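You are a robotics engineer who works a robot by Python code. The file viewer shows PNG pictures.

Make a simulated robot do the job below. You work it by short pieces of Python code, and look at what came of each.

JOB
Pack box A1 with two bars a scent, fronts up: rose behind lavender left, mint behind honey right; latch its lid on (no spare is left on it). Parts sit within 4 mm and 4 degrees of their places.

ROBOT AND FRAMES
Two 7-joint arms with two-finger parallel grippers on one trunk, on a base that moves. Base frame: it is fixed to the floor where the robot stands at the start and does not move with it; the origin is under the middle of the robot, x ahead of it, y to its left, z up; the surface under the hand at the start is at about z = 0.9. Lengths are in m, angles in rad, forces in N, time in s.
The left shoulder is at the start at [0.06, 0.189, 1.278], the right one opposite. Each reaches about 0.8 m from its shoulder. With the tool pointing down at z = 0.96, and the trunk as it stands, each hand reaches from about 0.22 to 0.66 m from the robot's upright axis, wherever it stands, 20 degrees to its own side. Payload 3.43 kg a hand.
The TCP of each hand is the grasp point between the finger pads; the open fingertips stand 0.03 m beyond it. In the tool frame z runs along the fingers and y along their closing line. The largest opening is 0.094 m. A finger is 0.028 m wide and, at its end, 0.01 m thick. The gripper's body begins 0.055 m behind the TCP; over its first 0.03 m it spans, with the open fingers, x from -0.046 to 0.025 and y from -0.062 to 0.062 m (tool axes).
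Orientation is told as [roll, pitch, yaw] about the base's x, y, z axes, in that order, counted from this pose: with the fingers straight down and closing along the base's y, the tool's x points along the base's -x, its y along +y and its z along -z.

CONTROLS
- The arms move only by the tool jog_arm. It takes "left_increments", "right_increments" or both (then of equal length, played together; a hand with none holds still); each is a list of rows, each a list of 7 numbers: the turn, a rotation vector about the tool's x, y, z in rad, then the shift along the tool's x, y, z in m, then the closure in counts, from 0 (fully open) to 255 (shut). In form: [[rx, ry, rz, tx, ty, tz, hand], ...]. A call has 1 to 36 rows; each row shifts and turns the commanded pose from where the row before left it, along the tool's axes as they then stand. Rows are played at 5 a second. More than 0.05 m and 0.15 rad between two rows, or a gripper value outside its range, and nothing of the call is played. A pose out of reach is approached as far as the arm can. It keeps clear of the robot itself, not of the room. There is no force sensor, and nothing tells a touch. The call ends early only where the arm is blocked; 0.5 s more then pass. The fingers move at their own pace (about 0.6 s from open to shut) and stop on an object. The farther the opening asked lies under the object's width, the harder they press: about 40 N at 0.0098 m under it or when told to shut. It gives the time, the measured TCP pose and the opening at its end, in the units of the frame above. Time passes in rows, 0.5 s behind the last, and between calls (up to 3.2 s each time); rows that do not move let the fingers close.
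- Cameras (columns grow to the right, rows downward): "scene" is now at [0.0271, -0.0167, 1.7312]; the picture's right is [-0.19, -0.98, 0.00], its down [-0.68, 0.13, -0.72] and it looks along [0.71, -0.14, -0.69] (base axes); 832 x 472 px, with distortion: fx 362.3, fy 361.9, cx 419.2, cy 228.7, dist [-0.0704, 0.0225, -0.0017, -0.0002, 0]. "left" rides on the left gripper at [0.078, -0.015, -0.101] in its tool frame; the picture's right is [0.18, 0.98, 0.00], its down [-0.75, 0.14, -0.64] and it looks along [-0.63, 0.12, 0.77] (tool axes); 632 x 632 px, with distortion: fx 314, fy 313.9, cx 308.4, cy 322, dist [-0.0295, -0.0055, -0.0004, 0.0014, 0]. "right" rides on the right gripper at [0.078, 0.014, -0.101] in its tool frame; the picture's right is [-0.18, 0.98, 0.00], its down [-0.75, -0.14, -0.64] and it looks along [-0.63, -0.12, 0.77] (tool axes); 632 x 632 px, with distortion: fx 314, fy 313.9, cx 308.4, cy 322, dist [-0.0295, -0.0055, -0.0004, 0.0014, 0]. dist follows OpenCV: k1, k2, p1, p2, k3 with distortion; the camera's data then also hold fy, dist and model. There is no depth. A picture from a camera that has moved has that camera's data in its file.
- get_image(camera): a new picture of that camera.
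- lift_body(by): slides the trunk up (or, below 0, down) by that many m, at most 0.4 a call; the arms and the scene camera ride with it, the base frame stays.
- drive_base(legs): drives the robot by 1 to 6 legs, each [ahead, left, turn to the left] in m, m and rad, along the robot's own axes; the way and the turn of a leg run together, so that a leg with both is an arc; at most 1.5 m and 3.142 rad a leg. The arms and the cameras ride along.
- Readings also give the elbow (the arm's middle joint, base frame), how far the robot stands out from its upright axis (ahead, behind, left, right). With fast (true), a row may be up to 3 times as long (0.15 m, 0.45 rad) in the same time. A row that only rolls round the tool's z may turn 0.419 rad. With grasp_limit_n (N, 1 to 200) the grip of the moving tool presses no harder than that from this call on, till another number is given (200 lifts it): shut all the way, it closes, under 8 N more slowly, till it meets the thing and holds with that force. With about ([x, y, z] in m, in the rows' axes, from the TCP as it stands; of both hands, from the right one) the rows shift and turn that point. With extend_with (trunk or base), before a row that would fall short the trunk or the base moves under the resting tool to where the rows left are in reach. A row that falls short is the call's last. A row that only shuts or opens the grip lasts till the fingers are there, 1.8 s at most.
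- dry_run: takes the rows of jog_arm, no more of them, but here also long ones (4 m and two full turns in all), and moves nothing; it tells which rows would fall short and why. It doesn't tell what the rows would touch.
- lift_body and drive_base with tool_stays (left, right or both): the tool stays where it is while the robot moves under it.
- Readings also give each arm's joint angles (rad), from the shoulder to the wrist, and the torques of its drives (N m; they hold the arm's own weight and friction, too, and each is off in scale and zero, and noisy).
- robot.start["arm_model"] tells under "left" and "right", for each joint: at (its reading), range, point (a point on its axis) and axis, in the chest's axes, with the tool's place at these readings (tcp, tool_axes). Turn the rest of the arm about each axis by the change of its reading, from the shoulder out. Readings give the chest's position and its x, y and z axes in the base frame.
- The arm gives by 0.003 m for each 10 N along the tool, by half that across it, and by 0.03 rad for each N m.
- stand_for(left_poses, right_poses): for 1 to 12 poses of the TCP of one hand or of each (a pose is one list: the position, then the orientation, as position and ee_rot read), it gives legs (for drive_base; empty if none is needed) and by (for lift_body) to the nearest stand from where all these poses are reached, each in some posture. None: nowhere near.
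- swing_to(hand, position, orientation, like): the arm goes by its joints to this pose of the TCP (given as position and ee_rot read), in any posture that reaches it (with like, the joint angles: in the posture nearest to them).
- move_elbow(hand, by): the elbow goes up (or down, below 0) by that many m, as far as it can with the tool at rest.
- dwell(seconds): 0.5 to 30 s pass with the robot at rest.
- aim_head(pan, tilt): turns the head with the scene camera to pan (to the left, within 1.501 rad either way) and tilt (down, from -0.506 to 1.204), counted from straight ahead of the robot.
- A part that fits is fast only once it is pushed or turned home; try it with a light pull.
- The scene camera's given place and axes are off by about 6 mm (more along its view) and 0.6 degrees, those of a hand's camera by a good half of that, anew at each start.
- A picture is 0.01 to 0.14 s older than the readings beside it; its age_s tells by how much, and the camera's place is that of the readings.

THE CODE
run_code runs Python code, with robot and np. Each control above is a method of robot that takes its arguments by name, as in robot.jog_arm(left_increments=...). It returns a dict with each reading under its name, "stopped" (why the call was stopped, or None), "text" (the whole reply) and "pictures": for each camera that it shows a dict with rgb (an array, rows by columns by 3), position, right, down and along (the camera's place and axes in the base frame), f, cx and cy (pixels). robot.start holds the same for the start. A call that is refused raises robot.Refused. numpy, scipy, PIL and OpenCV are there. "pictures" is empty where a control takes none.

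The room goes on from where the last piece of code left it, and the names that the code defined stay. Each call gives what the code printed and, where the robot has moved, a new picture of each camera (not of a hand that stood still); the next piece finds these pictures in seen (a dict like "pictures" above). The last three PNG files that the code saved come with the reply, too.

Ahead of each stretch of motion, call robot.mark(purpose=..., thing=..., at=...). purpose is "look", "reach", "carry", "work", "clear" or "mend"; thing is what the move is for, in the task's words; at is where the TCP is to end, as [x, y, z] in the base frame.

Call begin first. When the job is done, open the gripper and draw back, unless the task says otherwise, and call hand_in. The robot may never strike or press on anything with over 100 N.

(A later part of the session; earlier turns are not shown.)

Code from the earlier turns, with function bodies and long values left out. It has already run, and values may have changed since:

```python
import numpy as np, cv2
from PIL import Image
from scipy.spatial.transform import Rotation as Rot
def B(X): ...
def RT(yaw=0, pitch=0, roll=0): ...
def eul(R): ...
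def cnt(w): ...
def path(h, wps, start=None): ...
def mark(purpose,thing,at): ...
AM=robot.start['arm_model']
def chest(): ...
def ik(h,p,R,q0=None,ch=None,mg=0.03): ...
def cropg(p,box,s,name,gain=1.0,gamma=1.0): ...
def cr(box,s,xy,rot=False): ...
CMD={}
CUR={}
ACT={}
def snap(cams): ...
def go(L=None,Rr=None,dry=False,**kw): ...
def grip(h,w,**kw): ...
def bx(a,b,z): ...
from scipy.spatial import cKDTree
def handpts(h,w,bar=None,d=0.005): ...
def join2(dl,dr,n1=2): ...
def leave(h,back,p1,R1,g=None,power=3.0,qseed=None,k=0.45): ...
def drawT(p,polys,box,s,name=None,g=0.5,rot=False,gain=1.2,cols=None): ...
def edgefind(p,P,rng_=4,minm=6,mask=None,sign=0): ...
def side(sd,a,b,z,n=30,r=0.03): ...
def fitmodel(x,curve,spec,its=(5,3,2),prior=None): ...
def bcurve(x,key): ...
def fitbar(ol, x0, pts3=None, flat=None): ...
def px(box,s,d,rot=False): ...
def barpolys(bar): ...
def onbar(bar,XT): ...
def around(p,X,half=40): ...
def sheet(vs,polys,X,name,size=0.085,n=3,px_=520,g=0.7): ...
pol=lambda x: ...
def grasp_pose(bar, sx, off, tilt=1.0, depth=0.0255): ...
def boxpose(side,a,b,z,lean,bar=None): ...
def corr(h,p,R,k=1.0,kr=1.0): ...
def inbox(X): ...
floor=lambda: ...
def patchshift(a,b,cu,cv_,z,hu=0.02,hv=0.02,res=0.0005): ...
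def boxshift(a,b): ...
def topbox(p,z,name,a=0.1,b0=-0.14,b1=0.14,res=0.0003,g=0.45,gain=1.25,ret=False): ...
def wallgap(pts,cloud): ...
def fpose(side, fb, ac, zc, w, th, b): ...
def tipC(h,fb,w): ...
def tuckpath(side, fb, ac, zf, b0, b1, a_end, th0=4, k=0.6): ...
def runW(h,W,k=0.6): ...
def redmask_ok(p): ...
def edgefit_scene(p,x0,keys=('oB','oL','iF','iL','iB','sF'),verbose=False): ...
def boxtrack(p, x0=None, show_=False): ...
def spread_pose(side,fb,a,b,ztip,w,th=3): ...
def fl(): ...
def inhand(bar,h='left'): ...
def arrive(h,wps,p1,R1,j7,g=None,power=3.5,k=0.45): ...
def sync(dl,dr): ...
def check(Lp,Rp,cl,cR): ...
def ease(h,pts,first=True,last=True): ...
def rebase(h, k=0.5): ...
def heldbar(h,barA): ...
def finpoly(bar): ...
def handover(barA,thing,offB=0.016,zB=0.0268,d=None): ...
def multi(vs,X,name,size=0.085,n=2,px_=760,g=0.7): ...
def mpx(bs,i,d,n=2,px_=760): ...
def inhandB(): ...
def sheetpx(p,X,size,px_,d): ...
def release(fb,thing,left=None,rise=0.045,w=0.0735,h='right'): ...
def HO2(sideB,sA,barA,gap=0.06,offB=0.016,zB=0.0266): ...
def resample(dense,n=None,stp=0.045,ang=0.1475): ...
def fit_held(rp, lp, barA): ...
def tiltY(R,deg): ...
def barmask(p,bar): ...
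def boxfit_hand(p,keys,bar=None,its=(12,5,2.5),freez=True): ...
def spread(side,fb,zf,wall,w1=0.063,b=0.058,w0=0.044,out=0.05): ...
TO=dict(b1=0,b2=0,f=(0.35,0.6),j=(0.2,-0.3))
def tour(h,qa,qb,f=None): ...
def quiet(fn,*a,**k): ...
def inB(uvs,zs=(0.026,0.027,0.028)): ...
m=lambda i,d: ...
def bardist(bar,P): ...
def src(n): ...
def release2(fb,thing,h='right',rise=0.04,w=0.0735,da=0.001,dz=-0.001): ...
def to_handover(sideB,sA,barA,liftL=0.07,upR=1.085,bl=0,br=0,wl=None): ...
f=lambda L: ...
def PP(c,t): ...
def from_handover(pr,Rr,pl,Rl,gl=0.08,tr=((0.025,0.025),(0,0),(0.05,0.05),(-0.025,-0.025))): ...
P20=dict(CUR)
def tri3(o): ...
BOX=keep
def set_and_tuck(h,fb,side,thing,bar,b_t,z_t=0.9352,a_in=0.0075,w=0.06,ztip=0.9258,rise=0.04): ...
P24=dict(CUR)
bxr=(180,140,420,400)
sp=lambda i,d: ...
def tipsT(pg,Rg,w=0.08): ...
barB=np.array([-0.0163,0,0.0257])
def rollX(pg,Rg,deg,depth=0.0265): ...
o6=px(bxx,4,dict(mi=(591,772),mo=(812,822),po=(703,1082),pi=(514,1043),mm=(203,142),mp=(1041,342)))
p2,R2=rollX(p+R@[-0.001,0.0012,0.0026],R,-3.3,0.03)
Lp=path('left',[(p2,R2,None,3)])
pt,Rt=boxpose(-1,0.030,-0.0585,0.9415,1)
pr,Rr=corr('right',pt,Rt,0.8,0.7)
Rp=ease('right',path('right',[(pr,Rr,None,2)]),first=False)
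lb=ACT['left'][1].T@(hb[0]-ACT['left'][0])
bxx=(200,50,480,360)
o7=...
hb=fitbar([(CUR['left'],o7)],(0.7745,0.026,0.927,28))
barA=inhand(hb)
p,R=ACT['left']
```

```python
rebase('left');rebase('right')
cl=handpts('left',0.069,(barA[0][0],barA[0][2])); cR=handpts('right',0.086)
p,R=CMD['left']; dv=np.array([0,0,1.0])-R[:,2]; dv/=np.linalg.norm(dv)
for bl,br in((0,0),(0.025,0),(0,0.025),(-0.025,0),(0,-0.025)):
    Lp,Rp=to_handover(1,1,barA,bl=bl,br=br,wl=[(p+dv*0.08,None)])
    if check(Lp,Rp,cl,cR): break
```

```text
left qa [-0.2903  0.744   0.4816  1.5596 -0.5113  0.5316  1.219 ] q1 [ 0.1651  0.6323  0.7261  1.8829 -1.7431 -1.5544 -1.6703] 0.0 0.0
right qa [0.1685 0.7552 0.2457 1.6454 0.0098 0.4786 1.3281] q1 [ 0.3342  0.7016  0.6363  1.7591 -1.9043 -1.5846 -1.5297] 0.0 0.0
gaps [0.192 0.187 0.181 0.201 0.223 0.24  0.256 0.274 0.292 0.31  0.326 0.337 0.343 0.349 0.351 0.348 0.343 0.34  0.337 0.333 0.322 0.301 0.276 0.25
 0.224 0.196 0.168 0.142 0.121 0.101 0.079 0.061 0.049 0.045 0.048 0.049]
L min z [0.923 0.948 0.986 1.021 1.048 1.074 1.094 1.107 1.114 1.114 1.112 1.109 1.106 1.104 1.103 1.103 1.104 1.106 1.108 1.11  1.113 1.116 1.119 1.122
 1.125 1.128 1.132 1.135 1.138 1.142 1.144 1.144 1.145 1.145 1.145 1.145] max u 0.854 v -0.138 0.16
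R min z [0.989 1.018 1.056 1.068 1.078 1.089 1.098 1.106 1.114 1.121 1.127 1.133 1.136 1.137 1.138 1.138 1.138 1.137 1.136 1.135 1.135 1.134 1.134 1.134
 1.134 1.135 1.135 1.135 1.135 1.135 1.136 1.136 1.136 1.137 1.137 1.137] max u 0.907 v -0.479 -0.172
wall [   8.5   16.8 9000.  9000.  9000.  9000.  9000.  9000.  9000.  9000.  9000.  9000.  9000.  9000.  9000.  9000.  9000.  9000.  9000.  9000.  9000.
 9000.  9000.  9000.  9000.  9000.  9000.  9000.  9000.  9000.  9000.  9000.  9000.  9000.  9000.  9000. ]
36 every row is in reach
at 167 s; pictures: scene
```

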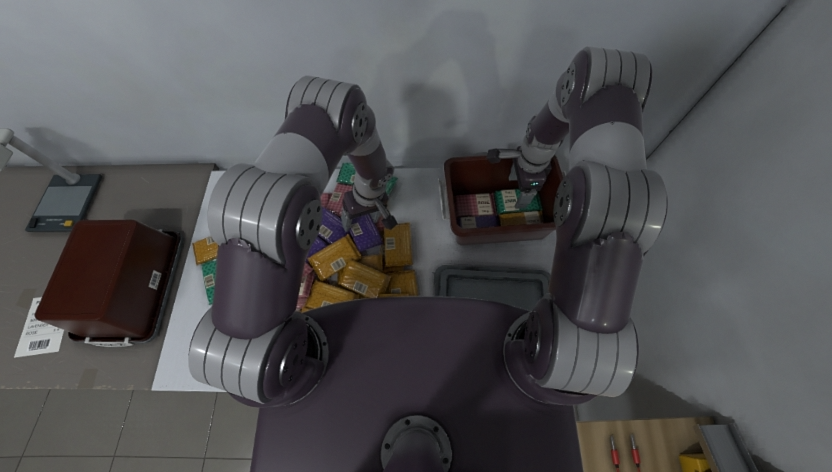

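```python
mark('carry','lavender bar',Lp[-1][0]); go(Lp,Rp,grasp_limit_n=25); snap(['scene']); P29=dict(CUR)
hb=heldbar('left',barA)
a=drawT(CUR['right'],finpoly(hb),(150,30,482,362),2.4); b=drawT(CUR['left'],finpoly(hb),(150,30,482,362),2.4)
Image.fromarray(np.hstack([b,a])).save('lr.png')
```

```text
left at [ 0.6805 -0.0934  1.1953] ypr [179.8  -0.1  90. ] act-cmd [ 0.4 -0.   0.3] [-0.02  0.06  0.27] read-act [-0.1  0.7 -0. ] w 0.0686 q [0.159, 0.396, 1.096, 1.63, -1.735, -1.576, -1.552]
right at [ 0.7141 -0.2049  1.1953] ypr [-179.8    0.   -89.8] act-cmd [-1.9  1.7  0.3] [-0.17 -0.03  0.21] read-act [-2.2 -0.7 -0.6] w 0.0859 q [0.337, 0.59, 0.831, 1.634, -1.911, -1.597, -1.492]
at 176 s; pictures: scene, right, left, lr.png
```

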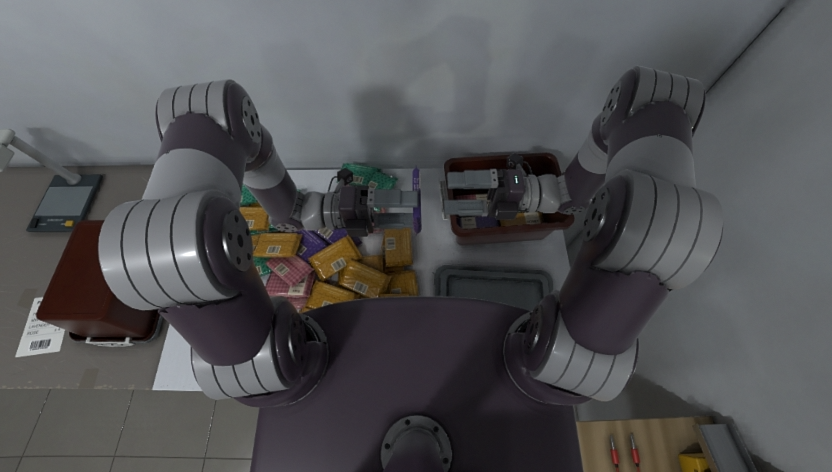

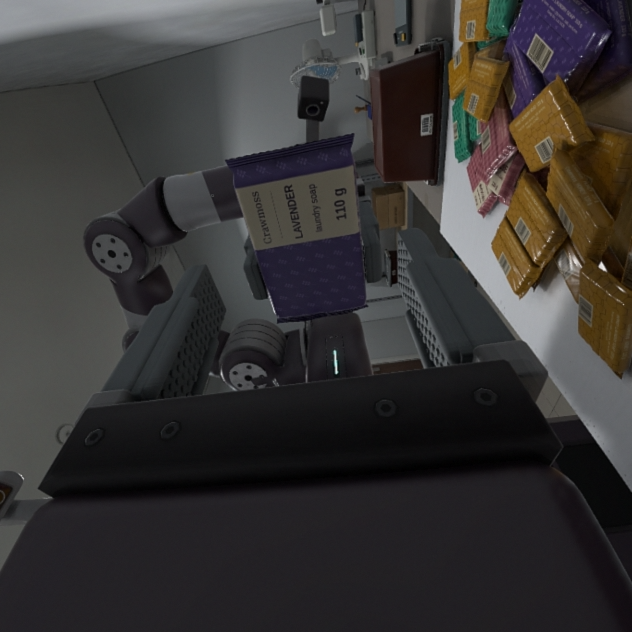

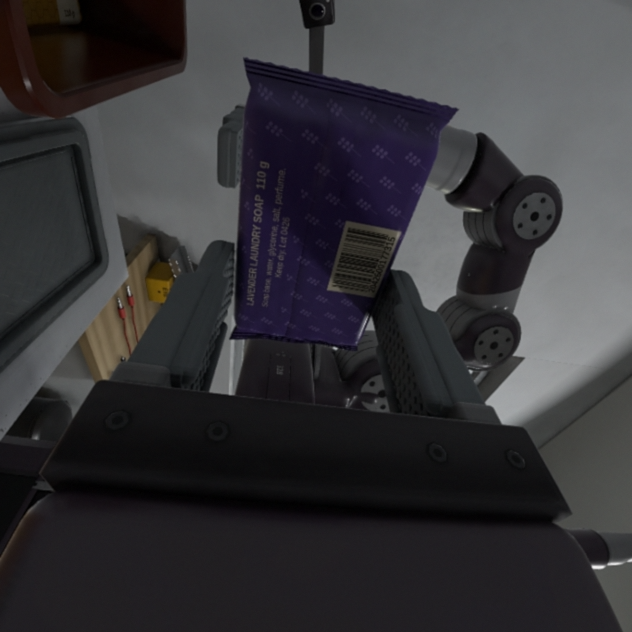

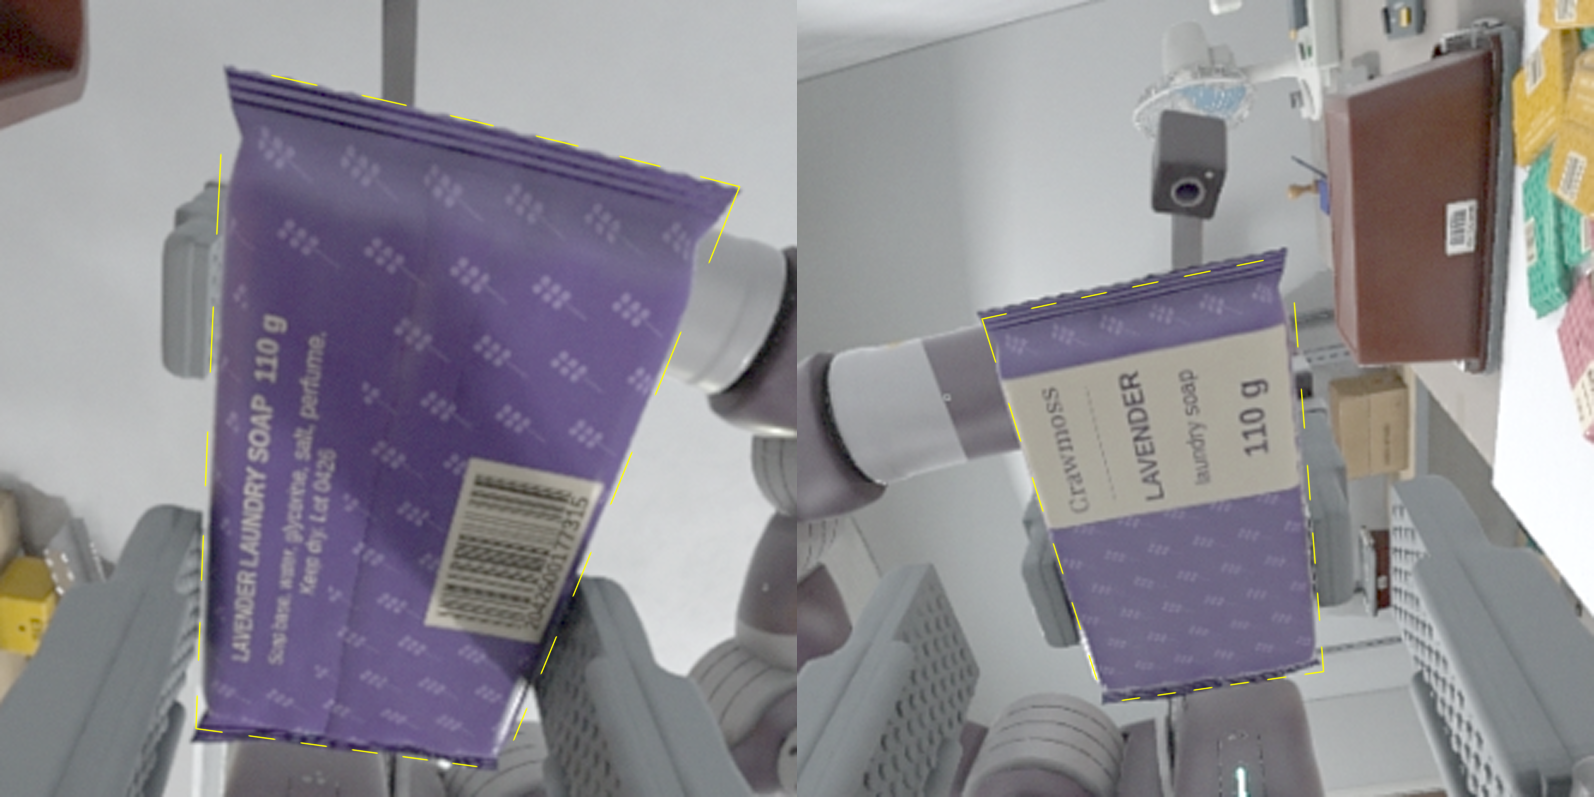

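```python
bb_=(150,30,482,362)
barA2=fit_held(f([(180,312),(491,247),(524,669),(305,702)]),f([(224,66),(739,187),(497,770),(191,741)]),barA); print(barA2[0])
barB=handover(barA2,'lavender bar',offB=0.018,zB=0.0265); print(barB); snap(['scene'])
cropg(CUR['right'],(180,140,420,400),4,'c.png',1.15,0.55)
X=np.array([0.576,0.279,0.912]); vs=[PP('left',t) for t in(1,2,17,34)]+[P20['left'],P24['right']]
bs=multi(vs,X,'m.png',size=0.14,n=3,px_=600)
```

```text
shift [ 1.4 -0.1  0.3] [ 2.2 -0.1 -0.1] left off [-1.5  1.5 -0.4] rms 0.93 in right [-0.0119 -0.0006  0.0849]
in left [ 0.02   -0.0001  0.025 ]
[0.0215 0.0003 0.0266]
gap [0.012]
right at [ 0.7191 -0.1445  1.1957] ypr [-179.9   -0.1  -89.8] act-cmd [-2.3  3.1  0.3] [-0.31 -0.02  0.12] read-act [-1.2  0.1  0.9] w 0.0859 q [0.14, 0.569, 0.85, 1.66, -1.714, -1.578, -1.511]
bar in right [-0.017   0.      0.0246]
right at [ 0.7191 -0.1448  1.1958] ypr [-179.9   -0.2  -89.8] act-cmd [-2.2  2.9  0.3] [-0.33  0.12  0.07] read-act [-1.1  0.   0.8] w 0.0683 q [0.141, 0.569, 0.85, 1.662, -1.714, -1.576, -1.51]
left at [ 0.6807 -0.0929  1.1959] ypr [179.7  -0.1  90.1] act-cmd [0.6 0.5 0.9] [-0.15  0.14  0.15] read-act [-0.   0.5 -1.1] w 0.0846 q [0.161, 0.4, 1.096, 1.628, -1.735, -1.576, -1.55]
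[-0.0171  0.      0.0248]
at 178 s; pictures: scene, right, left, c.png, m.png
```

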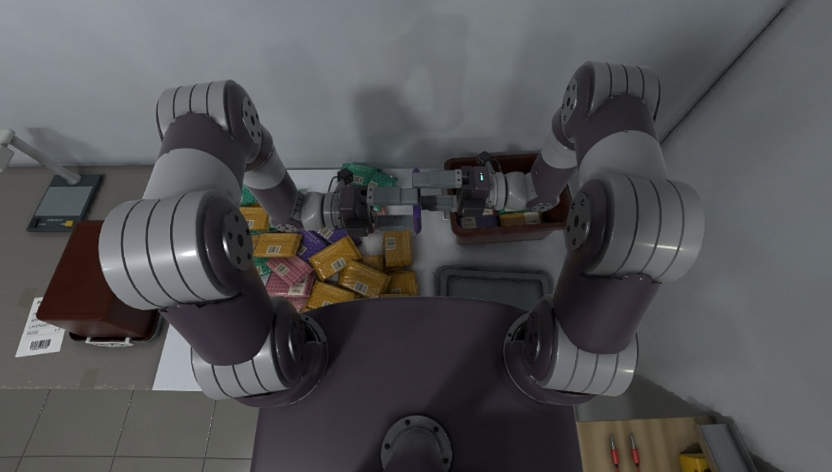

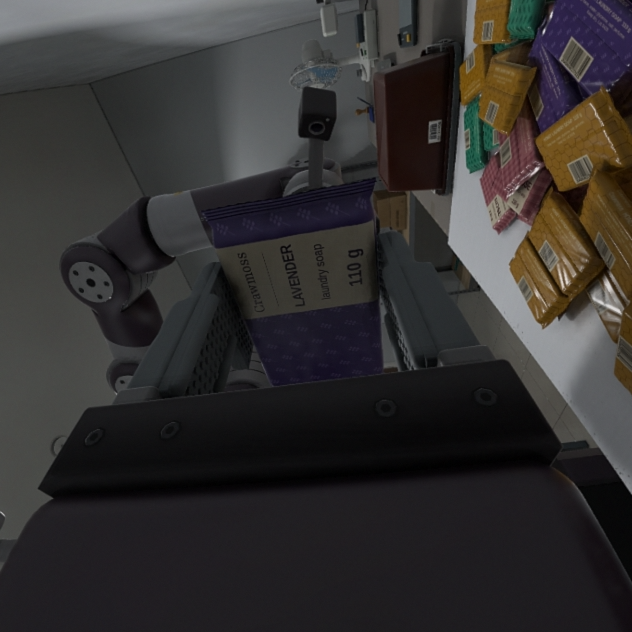

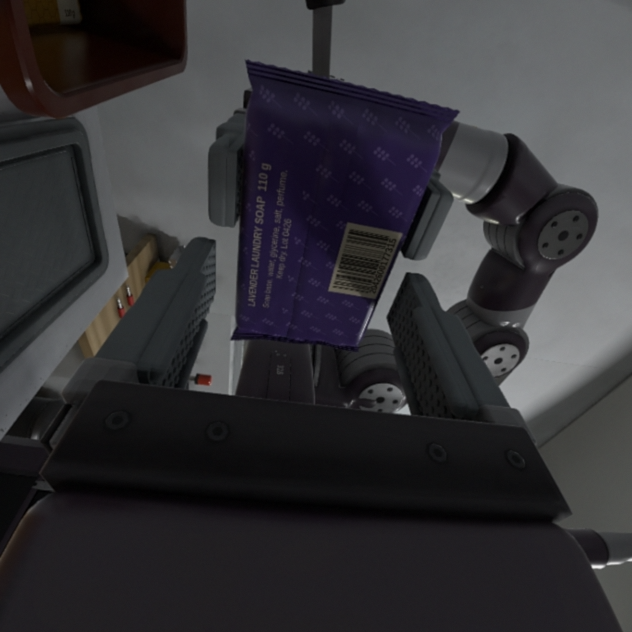

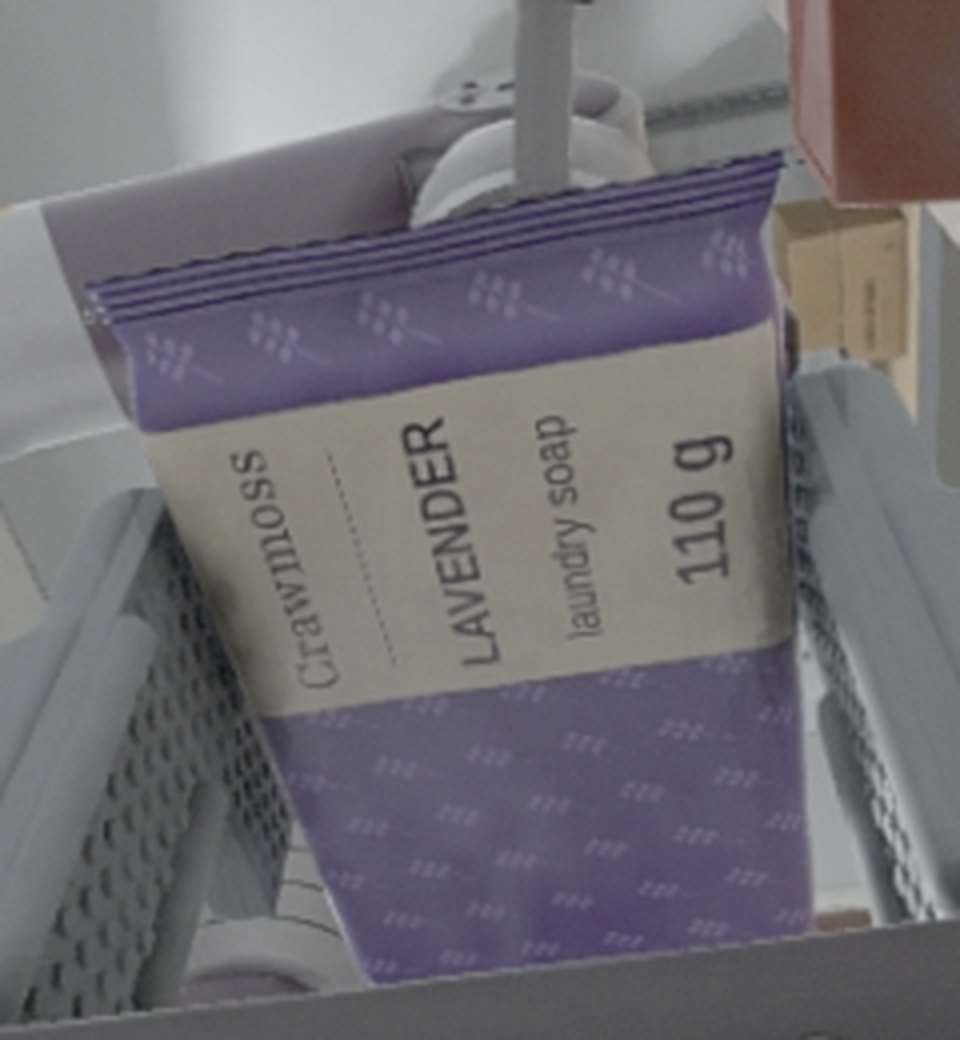

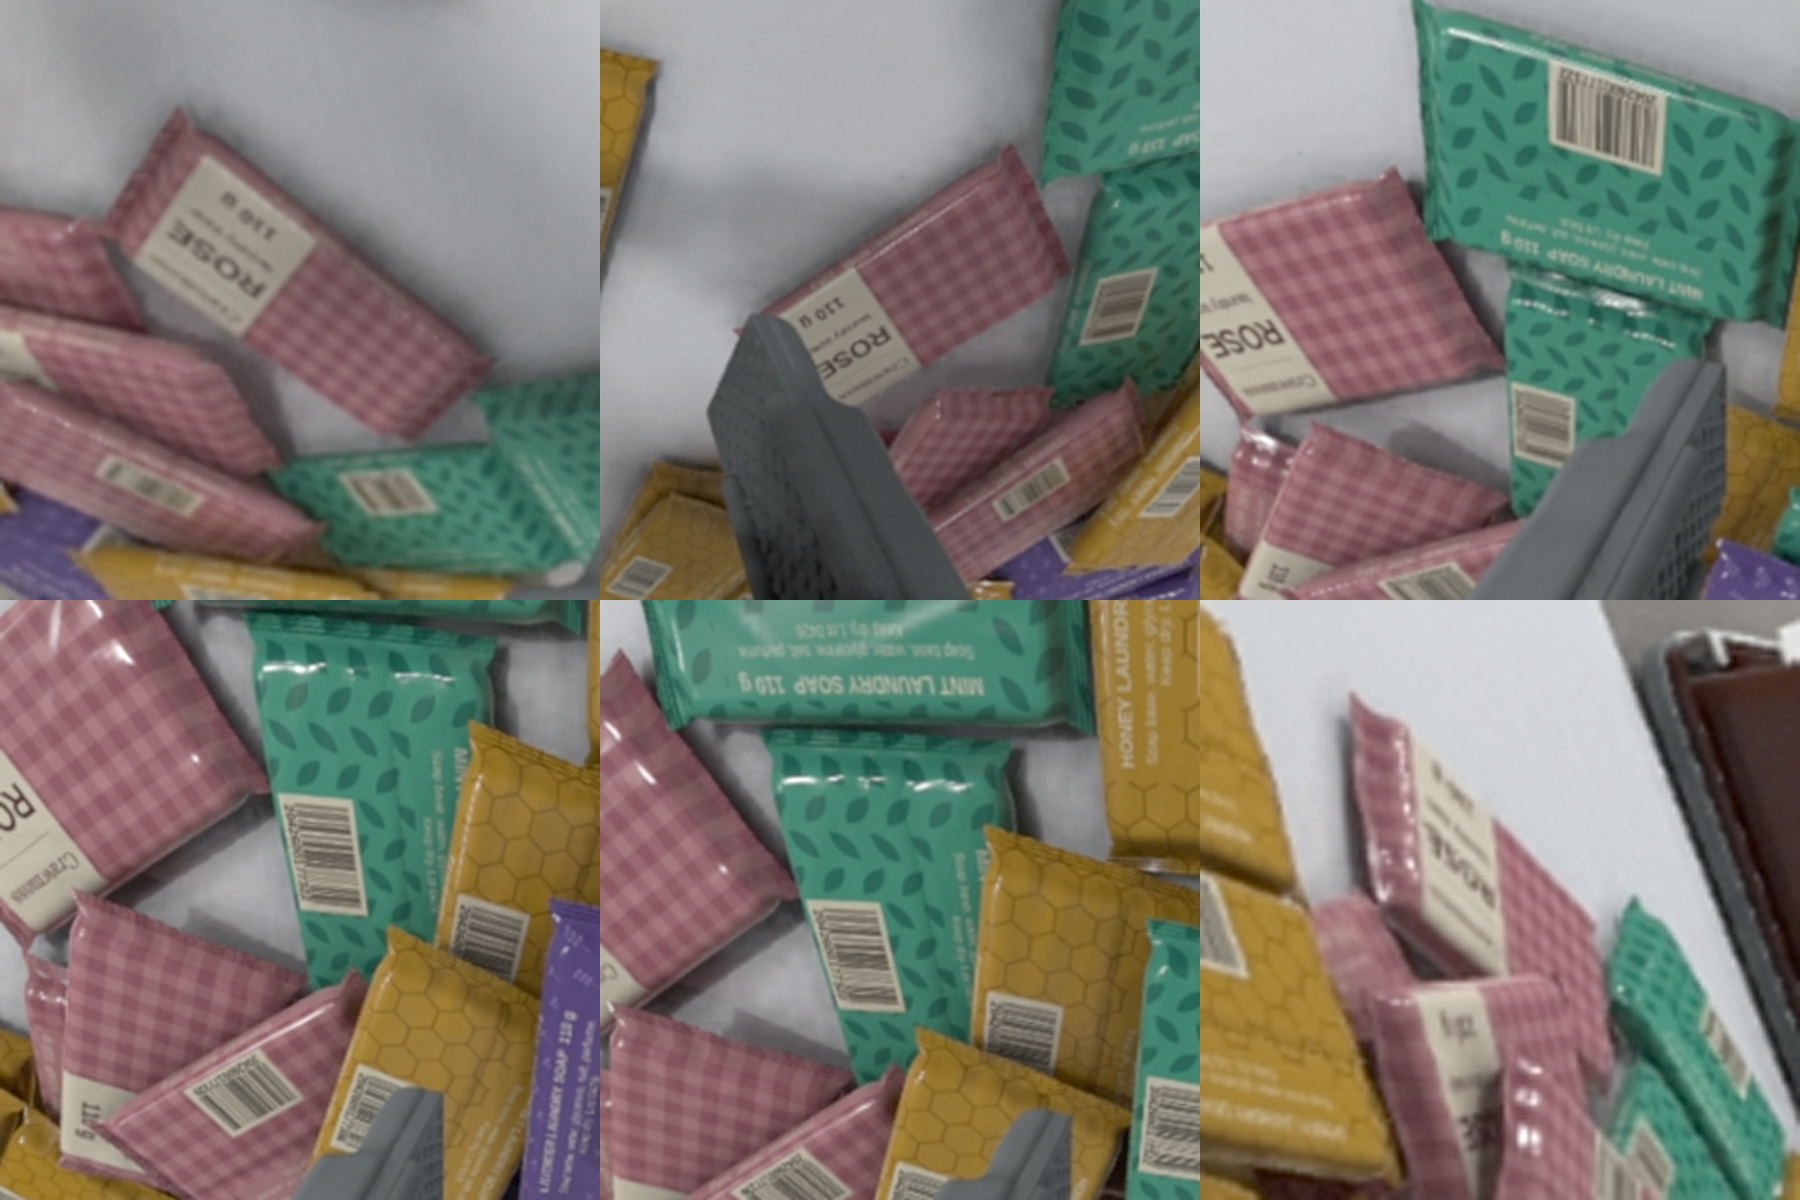

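```python
inB([cr(bxr,4,(84,285)),cr(bxr,4,(785,150))],zs=(0.024,0.025,0.026))
m3=lambda i,d:(vs[i],mpx(bs,i,d,3,600))
olr=[m3(0,dict(mp=(179,107),mm=(104,232),pp=(498,361),pm=(408,443))),m3(1,dict(pp=(1010,143),pm=(1073,270),mp=(735,332))),m3(2,dict(pp=(1394,166),pm=(1506,370))),
     m3(3,dict(pm=(270,791),mm=(25,955))),m3(4,dict(pp=(621,650),pm=(799,895))),m3(5,dict(mp=(1353,690)))]
fitbar(olr,(0.576,0.279,0.9085,51),flat=0.9085); rose2=fitbar(olr[2:],(0.576,0.279,0.9085,51),flat=0.9085)
pgL,RgL=grasp_pose(rose2,-1,0.018,depth=0.026); print(pgL,eul(RgL),ik('left',pgL,RgL,[0,0.9,0.3,1.3,0,0.6,0.5]))
sheet(vs,barpolys(rose2)[:1]+tipsT(pgL,RgL,0.078),rose2[0],'m.png',size=0.12,n=3,px_=600)
```

```text
0.024 [ 0.0397 -0.0341  0.0397  0.0349] 0.069 centre x -0.0175
0.025 [ 0.0394 -0.0345  0.0394  0.035 ] 0.0695 centre x -0.0178
0.026 [ 0.0391 -0.0349  0.0391  0.0352] 0.0701 centre x -0.0181
bar [0.5776 0.2767 0.9084] yaw a 50.4 slope a,b [-0.1 -0.1] res 1.5 0.63
bar [0.5775 0.2768 0.9085] yaw a 50.0 slope a,b [-0.1 -0. ] res 1.7 0.71
[0.5891 0.2906 0.9344] [49.9539  0.05   -0.0476] (array([ 0.9225,  0.8367,  0.7501,  1.6769, -0.0131, -0.1216, -0.0382]), np.float64(2.7137082461614154e-05), np.float64(0.02084799101922974))
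at 178 s; pictures: m.png
```

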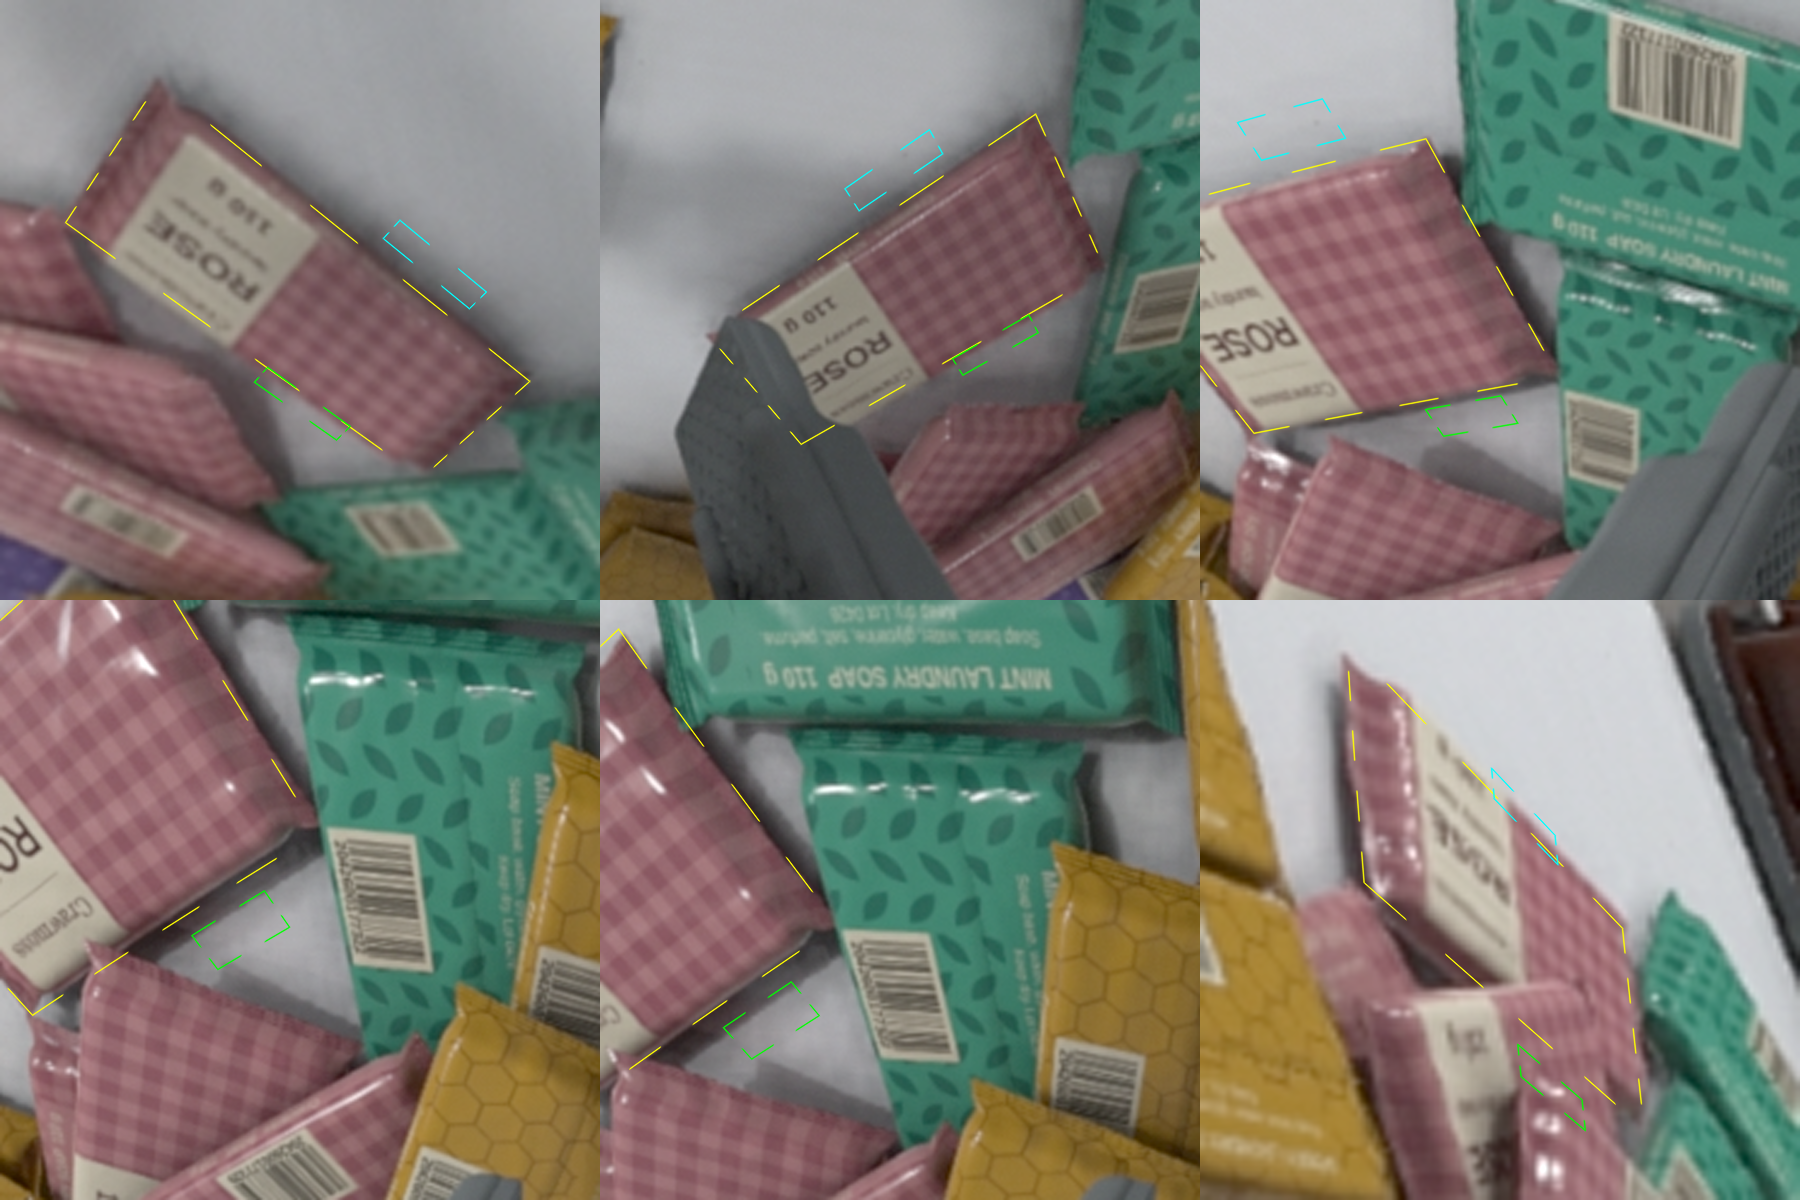

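```python
barB=np.array([-0.0178,0,0.025])
def tiltP(pg,Rg,deg,depth=0.026):
    R2=tiltY(Rg,deg); return pg+Rg[:,2]*depth-R2[:,2]*depth,R2
pg0,Rg0=grasp_pose(rose2,-1,0.019,depth=0.026)
print(chest()[0])
for t in(-12,-8,-4,0,8,15):
    pg,Rg=tiltP(pg0,Rg0,t); bL=(Rg.T@(rose2[0]-pg),Rg.T@Rg0)
    Rb_=Rot.from_euler('z',BOX['yaw'],degrees=True).as_matrix()@RT(-90); Rt=Rb_@bL[1].T; pt=bx(0.030,0.0595,0.9415)-Rt@bL[0]
    a=ik('left',pg,Rg,[0.9,0.8,0.75,1.6,0,-0.1,0]); b=ik('left',pg-Rg[:,2]*0.09,Rg,a[0]); c=ik('left',pt,Rt,[-0.6,1.1,0.3,1.0,0,0.6,-0.5]); d=ik('left',pt+[0,0,0.13],Rt,c[0])
    print(t,np.round(eul(Rg)),'wrist dir',np.round(-Rt[:,2],2)); 
    for x in(a,b,c,d): print('    ',np.round(x[0],2),round(x[1],4))
print(AM['left']['range'])
```

```text
[ 0.3634 -0.1192  1.3427]
-12 [ 50. -12.  -0.] wrist dir [-0.01  0.21  0.98]
     [ 0.93  0.76  0.92  1.7  -0.03 -0.46 -0.03] 0.0
     [ 0.94  0.44  0.87  2.03 -0.04 -0.4  -0.03] 0.0
     [-0.64  1.37  0.24  0.75  0.26  0.66 -1.06] 0.0
     [-0.64  1.01  0.25  0.99  0.23  0.76 -1.02] 0.0
-8 [50. -8. -0.] wrist dir [-0.01  0.14  0.99]
     [ 0.93  0.77  0.88  1.69 -0.03 -0.34 -0.03] 0.0
     [ 0.93  0.45  0.82  1.99 -0.04 -0.26 -0.02] 0.0
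     [-0.66  1.43  0.16  0.71  0.15  0.75 -0.95] 0.0
     [-0.66  1.07  0.18  0.95  0.14  0.84 -0.93] 0.0
-4 [50. -4. -0.] wrist dir [-0.    0.07  1.  ]
     [ 0.93  0.79  0.83  1.67 -0.02 -0.22 -0.03] 0.0
     [ 0.93  0.48  0.77  1.94 -0.04 -0.12 -0.01] 0.0
     [-0.69  1.51  0.09  0.64  0.07  0.85 -0.87] 0.0
     [-0.69  1.14  0.12  0.9   0.06  0.93 -0.86] 0.0
0 [50.  0. -0.] wrist dir [-0. -0.  1.]
     [ 0.92  0.81  0.79  1.64 -0.01 -0.11 -0.04] 0.0
     [ 0.92  0.5   0.75  1.87  0.04  0.02 -0.09] 0.0
     [-0.71  1.68 -0.19  0.71 -0.    0.93 -0.8 ] 0.0012
     [-0.71  1.3  -0.21  1.09 -0.    0.93 -0.8 ] 0.0032
8 [50.  8. -0.] wrist dir [ 0.01 -0.14  0.99]
     [ 0.92  0.87  0.71  1.57 -0.04  0.13 -0.  ] 0.0
     [ 0.92  0.61  0.65  1.75 -0.02  0.27 -0.03] 0.0
     [-0.74  1.67 -0.21  0.77 -0.12  0.93 -0.7 ] 0.011
     [-0.74  1.3  -0.21  1.12 -0.12  0.93 -0.7 ] 0.0118
15 [50. 15. -0.] wrist dir [ 0.02 -0.26  0.97]
     [ 0.91  0.94  0.64  1.49 -0.03  0.32 -0.01] 0.0
     [ 0.91  0.71  0.57  1.62 -0.02  0.49 -0.02] 0.0
     [-0.77  1.66 -0.21  0.81 -0.21  0.93 -0.62] 0.0196
     [-0.77  1.3  -0.21  1.14 -0.21  0.93 -0.63] 0.0196
[[-2.25147, 2.25147], [-0.31416, 2.70526], [-0.45379, 1.65806], [0.03491, 2.56563], [-2.86234, 2.86234], [-2.00713, 0.95993], [-3.00197, 3.00197]]
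at 178 s; pictures: none, as the robot has not moved
```

```python
rebase('left');rebase('right')
pgL,RgL=tiltP(*grasp_pose(rose2,-1,0.019,depth=0.0255),-8,0.0255)
p1,R1=boxpose(1,-0.02,0.0595,1.075,-8)
for b in(0.025,0,0.05,-0.025):
    TO.update(b1=b,b2=b); dr=leave('right',0.03,p1,R1)
    TO.update(b1=0,b2=0); dl=leave('left',0.045,pgL+[0,0,0.085],RgL,g=cnt(0.078),qseed=[0.93,0.45,0.82,1.99,-0.04,-0.26,0],k=1.0)
    Lp,Rp=join2(dl,dr)
    cl=handpts('left',0.084); cR=handpts('right',0.069,(barB[0],barB[2]))
    if check(Lp,Rp,cl,cR): break
print(np.round([x[0] for x in Lp],3))
```

```text
right q1 [-0.0336  0.6427  0.3772  1.622  -0.0066  0.6391 -1.5941] 0.0 0.0
left q1 [ 0.9289  0.4856  0.8035  1.9428 -0.0408 -0.2294 -0.0172] 0.0 0.0
gaps [0.028 0.065 0.063 0.068 0.079 0.093 0.111 0.134 0.161 0.192 0.226 0.262 0.299 0.338 0.375 0.41  0.441 0.467 0.483 0.488 0.493 0.5   0.507 0.509
 0.508 0.503 0.497 0.481 0.459]
L min z [1.138 1.138 1.137 1.137 1.137 1.136 1.134 1.133 1.131 1.13  1.128 1.126 1.124 1.121 1.118 1.114 1.11  1.105 1.099 1.093 1.085 1.077 1.067 1.057
 1.046 1.033 1.019 1.004 0.987] max u 0.85 v -0.101 0.35
R min z [1.146 1.146 1.146 1.146 1.146 1.146 1.146 1.145 1.145 1.145 1.145 1.145 1.143 1.142 1.139 1.137 1.133 1.129 1.125 1.12  1.115 1.111 1.109 1.106
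 1.102 1.098 1.091 1.079 1.062] max u 0.888 v -0.461 -0.12
wall [9000. 9000. 9000. 9000. 9000. 9000. 9000. 9000. 9000. 9000. 9000. 9000. 9000. 9000. 9000. 9000. 9000. 9000. 9000. 9000. 9000. 9000. 9000. 9000.
 9000. 9000. 9000. 9000. 9000.]
29 every row is in reach
[[ 0.681 -0.071  1.195]
 [ 0.681 -0.048  1.195]
 [ 0.7   -0.04   1.195]
 [ 0.718 -0.03   1.195]
 [ 0.734 -0.017  1.195]
 [ 0.749 -0.002  1.195]
 [ 0.762  0.015  1.194]
 [ 0.772  0.033  1.193]
 [ 0.781  0.052  1.191]
 [ 0.787  0.073  1.189]
 [ 0.79   0.093  1.187]
 [ 0.791  0.114  1.184]
 [ 0.79   0.135  1.18 ]
 [ 0.787  0.155  1.176]
 [ 0.781  0.174  1.171]
 [ 0.774  0.193  1.166]
 [ 0.764  0.21   1.16 ]
 [ 0.753  0.226  1.153]
 [ 0.741  0.24   1.145]
 [ 0.727  0.253  1.137]
 [ 0.712  0.264  1.128]
 [ 0.697  0.274  1.117]
 [ 0.681  0.281  1.106]
 [ 0.665  0.287  1.094]
 [ 0.649  0.291  1.081]
 [ 0.632  0.293  1.067]
 [ 0.617  0.293  1.052]
 [ 0.602  0.292  1.036]
 [ 0.587  0.289  1.019]]
at 178 s; pictures: scene
```

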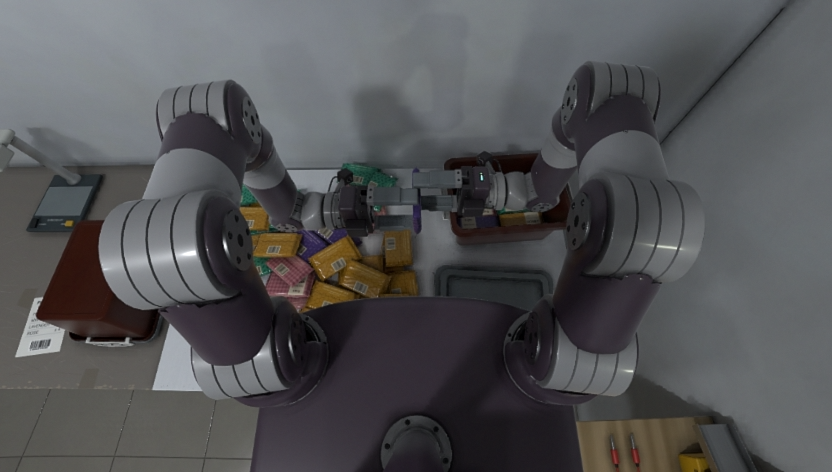

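```python
TO.update(b1=0,b2=0); dl=leave('left',0.045,pgL+[0,0,0.085],RgL,g=cnt(0.078),qseed=[0.93,0.45,0.82,1.99,-0.04,-0.26,0],k=0.45)
Lp,Rp=join2(dl,dr); assert check(Lp,Rp,cl,cR)
mark('carry','lavender bar',boxpose(1,-0.028,0.0595,0.9345,-13)[0])
go(Lp,Rp,grasp_limit_n=25); snap(['scene']); P30=dict(CUR)
nb=boxfit_hand(CUR['right'],['oF','oB','oL'],barB); nb2=boxtrack(CUR['scene'])
bxx=(130,60,480,410); drawT(CUR['left'],barpolys(rose2)[:1]+tipsT(pgL,RgL,0.078),bxx,3.5,'c.png')
topbox(CUR['right'],0.9269,'t.png',a=0.09,b0=-0.06,b1=0.13,res=0.00022)
```

```text
left q1 [ 0.9289  0.4856  0.8035  1.9428 -0.0408 -0.2294 -0.0172] 0.0 0.0
gaps [0.028 0.065 0.06  0.06  0.065 0.075 0.09  0.112 0.14  0.173 0.208 0.244 0.28  0.315 0.35  0.384 0.415 0.44  0.447 0.455 0.463 0.473 0.484 0.492
 0.494 0.492 0.49  0.478 0.459]
L min z [1.138 1.138 1.137 1.137 1.137 1.136 1.134 1.133 1.131 1.13  1.128 1.126 1.124 1.121 1.118 1.114 1.11  1.105 1.099 1.093 1.085 1.077 1.067 1.057
 1.046 1.033 1.019 1.004 0.987] max u 0.804 v -0.101 0.339
R min z [1.146 1.146 1.146 1.146 1.146 1.146 1.146 1.145 1.145 1.145 1.145 1.145 1.143 1.142 1.139 1.137 1.133 1.129 1.125 1.12  1.115 1.111 1.109 1.106
 1.102 1.098 1.091 1.079 1.062] max u 0.888 v -0.461 -0.12
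wall [9000. 9000. 9000. 9000. 9000. 9000. 9000. 9000. 9000. 9000. 9000. 9000. 9000. 9000. 9000. 9000. 9000. 9000. 9000. 9000. 9000. 9000. 9000. 9000.
 9000. 9000. 9000. 9000. 9000.]
29 every row is in reach
left at [0.589  0.2891 1.0174] ypr [50.  -7.9 -0. ] act-cmd [ 1.5  0.5 -1.3] [-0.03  0.06  0.04] read-act [-1.6 -1.2  1.5] w 0.0777 q [0.923, 0.436, 0.862, 1.911, -0.042, -0.204, -0.009]
right at [ 0.8043 -0.2969  1.0995] ypr [93.4 -0.2  7.5] act-cmd [ 2.6 -1.1 -0.2] [ 0.2  -0.44 -0.22] read-act [-1.8  1.   1. ] w 0.0683 q [-0.03, 0.649, 0.344, 1.655, -0.003, 0.627, -1.597]
[('oF', 15, 0.2, 0.3), ('oB', 29, -0.0, 0.0)] [ 0.8223 -0.3363] 4.02 dz 0.1
box [ 0.8227 -0.3348] 3.86 med 4.9
at 185 s; pictures: scene, right, left, c.png, t.png
```

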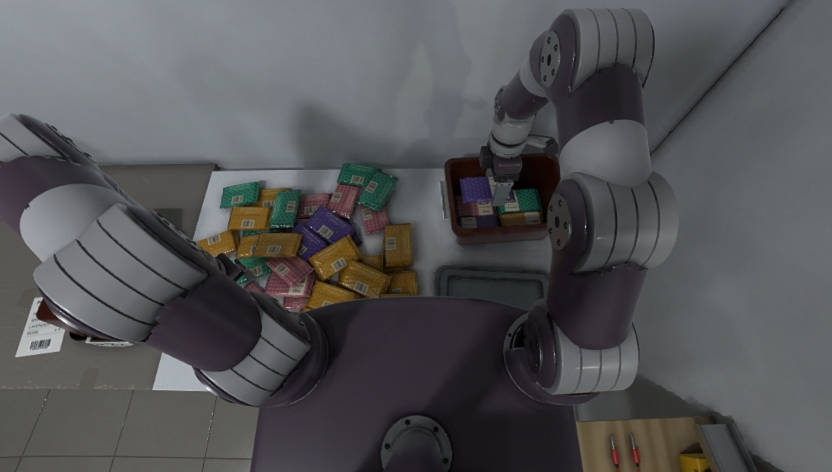

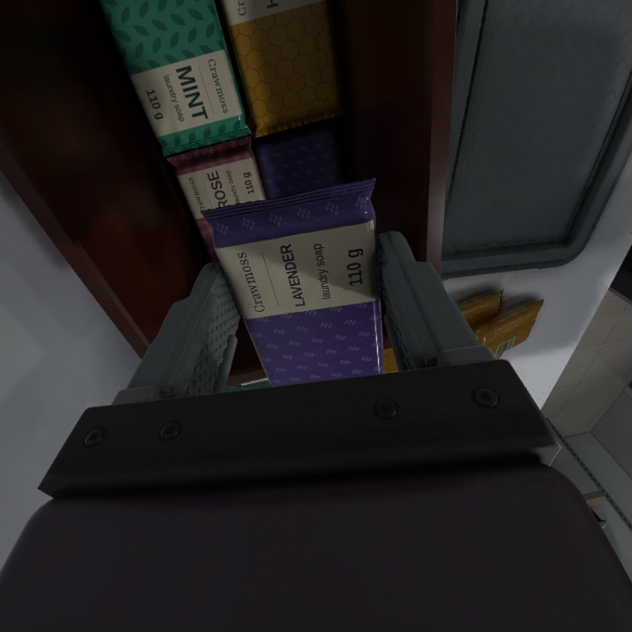

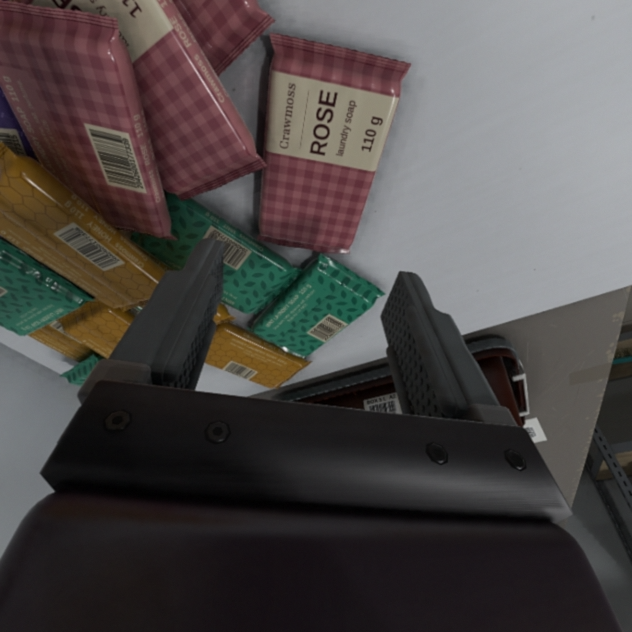

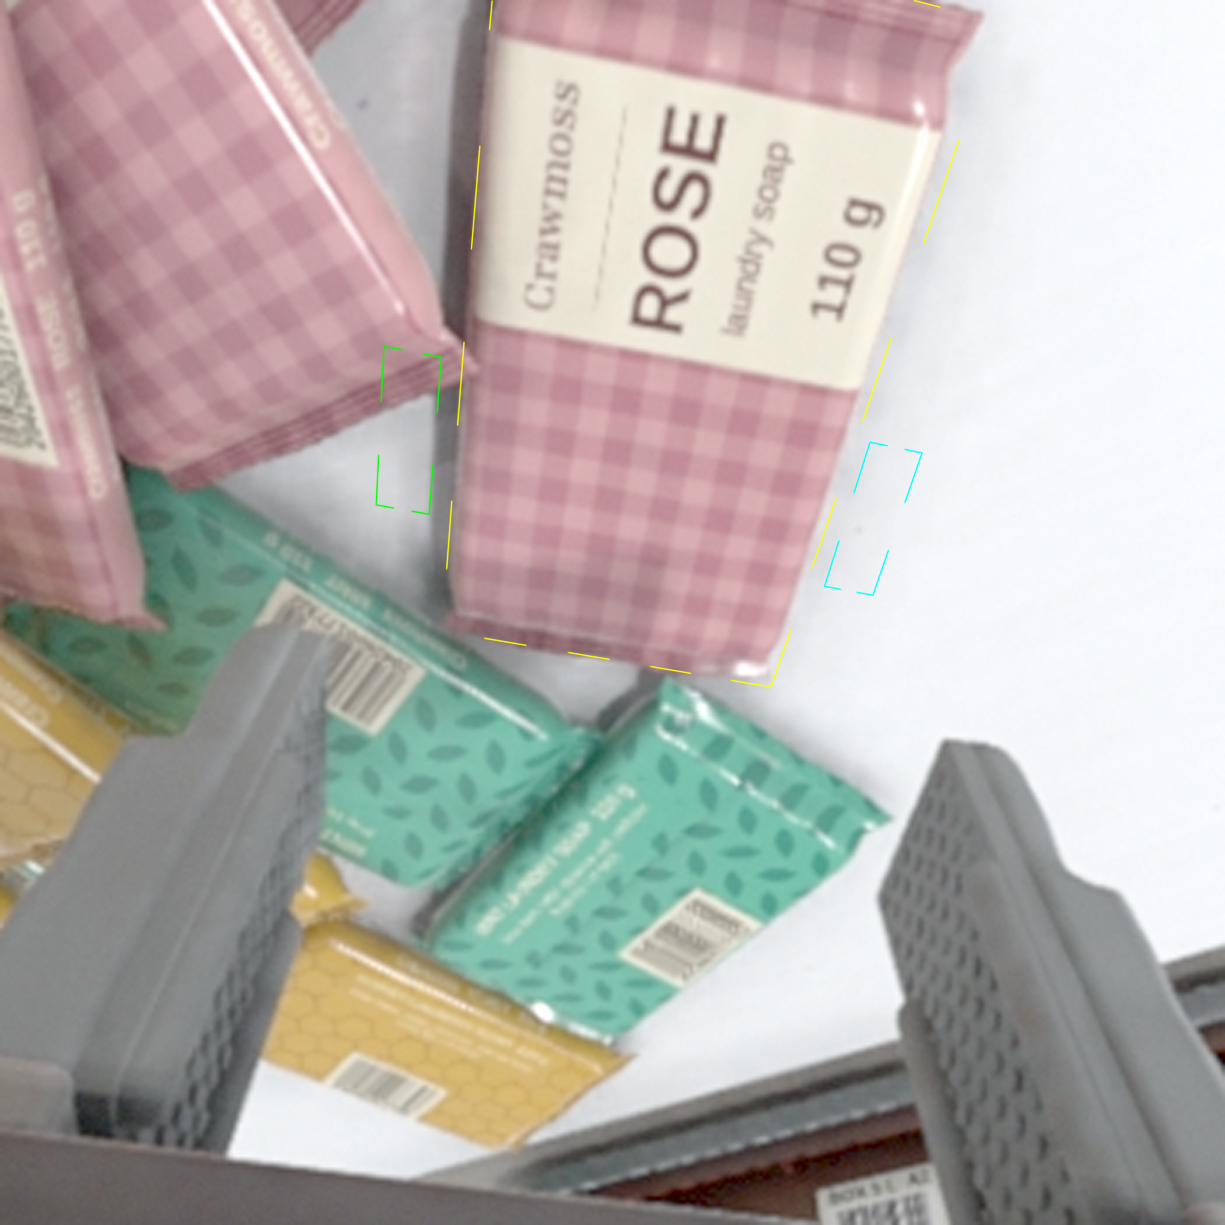

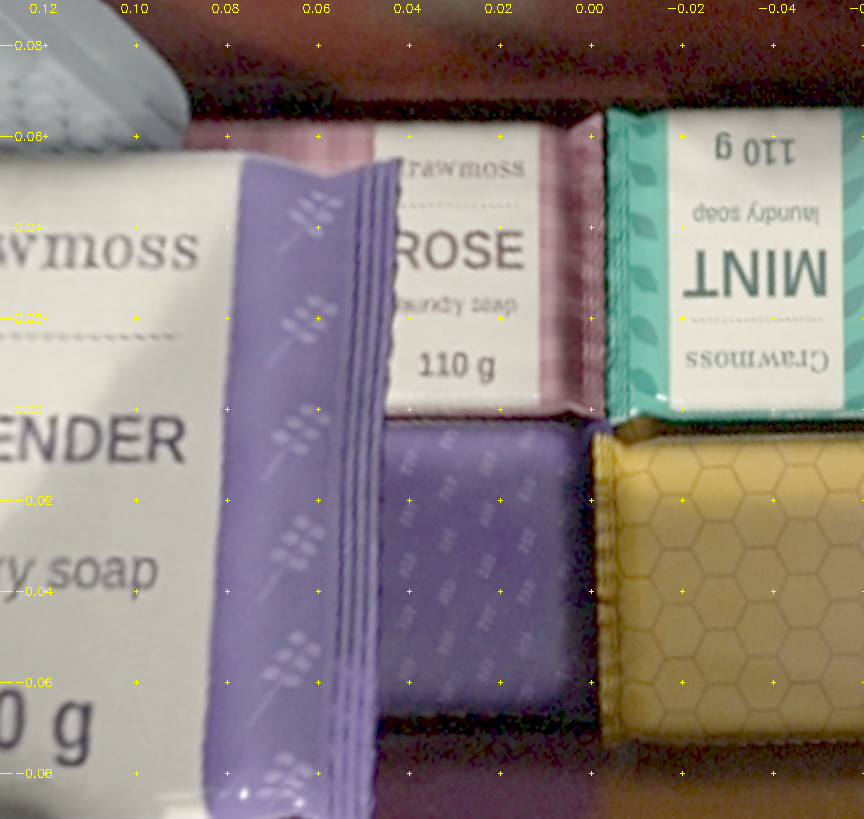

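```python
BOX=dict(c=np.array([0.8222,-0.3362]),yaw=3.85)
spx=lambda i,xy:sheetpx(vs[i],rose2[0],0.12,600,dict(a=(xy[0]-600*(i%3),xy[1]-600*(i//3))))['a']
c1,e=tri3([(CUR['left'],cr(bxx,3.5,(482,368))),(vs[3],spx(3,(88,936))),(vs[2],spx(2,(1335,436))),(vs[4],spx(4,(617,1046)))]); print(c1,e)
c2,e=tri3([(CUR['left'],cr(bxx,3.5,(178,492))),(vs[3],spx(3,(362,1046))),(vs[2],spx(2,(1560,522)))]); print(c2,e)
c3,e=tri3([(CUR['left'],cr(bxx,3.5,(168,628))),(vs[3],spx(3,(417,1032))),(vs[4],spx(4,(947,1122)))]); print(c3,e)
o8=px(bxx,3.5,dict(mp=(986,13),pm=(446,626),pp=(768,680))); o8['mm']=(271.5,33.5)
rose2=fitbar(olr[2:]+[(CUR['left'],o8)]*2,(0.576,0.279,0.9085,51),flat=0.9085)
for off in(0.019,0.022,0.025):
    pg,Rg=tiltP(*grasp_pose(rose2,-1,off,depth=0.0255),-8,0.0255); print(off,[np.round(Rg.T@(c-pg),4) for c in(c1,c2,c3)])
    E=np.linspace(c1,c2,60); print([round(cKDTree(handpts('left',0.078,d=0.002)@Rg.T+pg+[0,0,dz]).query(E)[0].min(),4) for dz in(0,0.02,0.04)])
```

```text
[0.5977 0.2536 0.9308] [array([-1.7,  0.8]), array([0.4, 2.5]), array([-0.3, -1.9]), array([-1. , -0.8])]
[0.6625 0.2491 0.9136] [array([0.9, 0.1]), array([-0.9,  0.5]), array([1. , 0.3])]
[0.6791 0.2652 0.9235] [array([-0.7,  0. ]), array([-0.6,  1.2]), array([ 0.2, -1.7])]
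bar [0.5778 0.2764 0.908 ] yaw a 50.5 slope a,b [-0.1 -0.1] res 1.5 0.76
0.019 [array([ 0.0205, -0.0299, -0.0004]), array([-0.0144, -0.0827,  0.0219]), array([-0.0385, -0.0854,  0.0153])]
[np.float64(0.0005), np.float64(0.0006), np.float64(0.0144)]
0.022 [array([ 0.0235, -0.0299, -0.0008]), array([-0.0114, -0.0827,  0.0215]), array([-0.0356, -0.0854,  0.0149])]
[np.float64(0.0008), np.float64(0.0009), np.float64(0.0155)]
0.025 [array([ 0.0265, -0.0299, -0.0012]), array([-0.0085, -0.0827,  0.0211]), array([-0.0326, -0.0854,  0.0144])]
[np.float64(0.0008), np.float64(0.0023), np.float64(0.0168)]
at 185 s; pictures: none, as the robot has not moved
```

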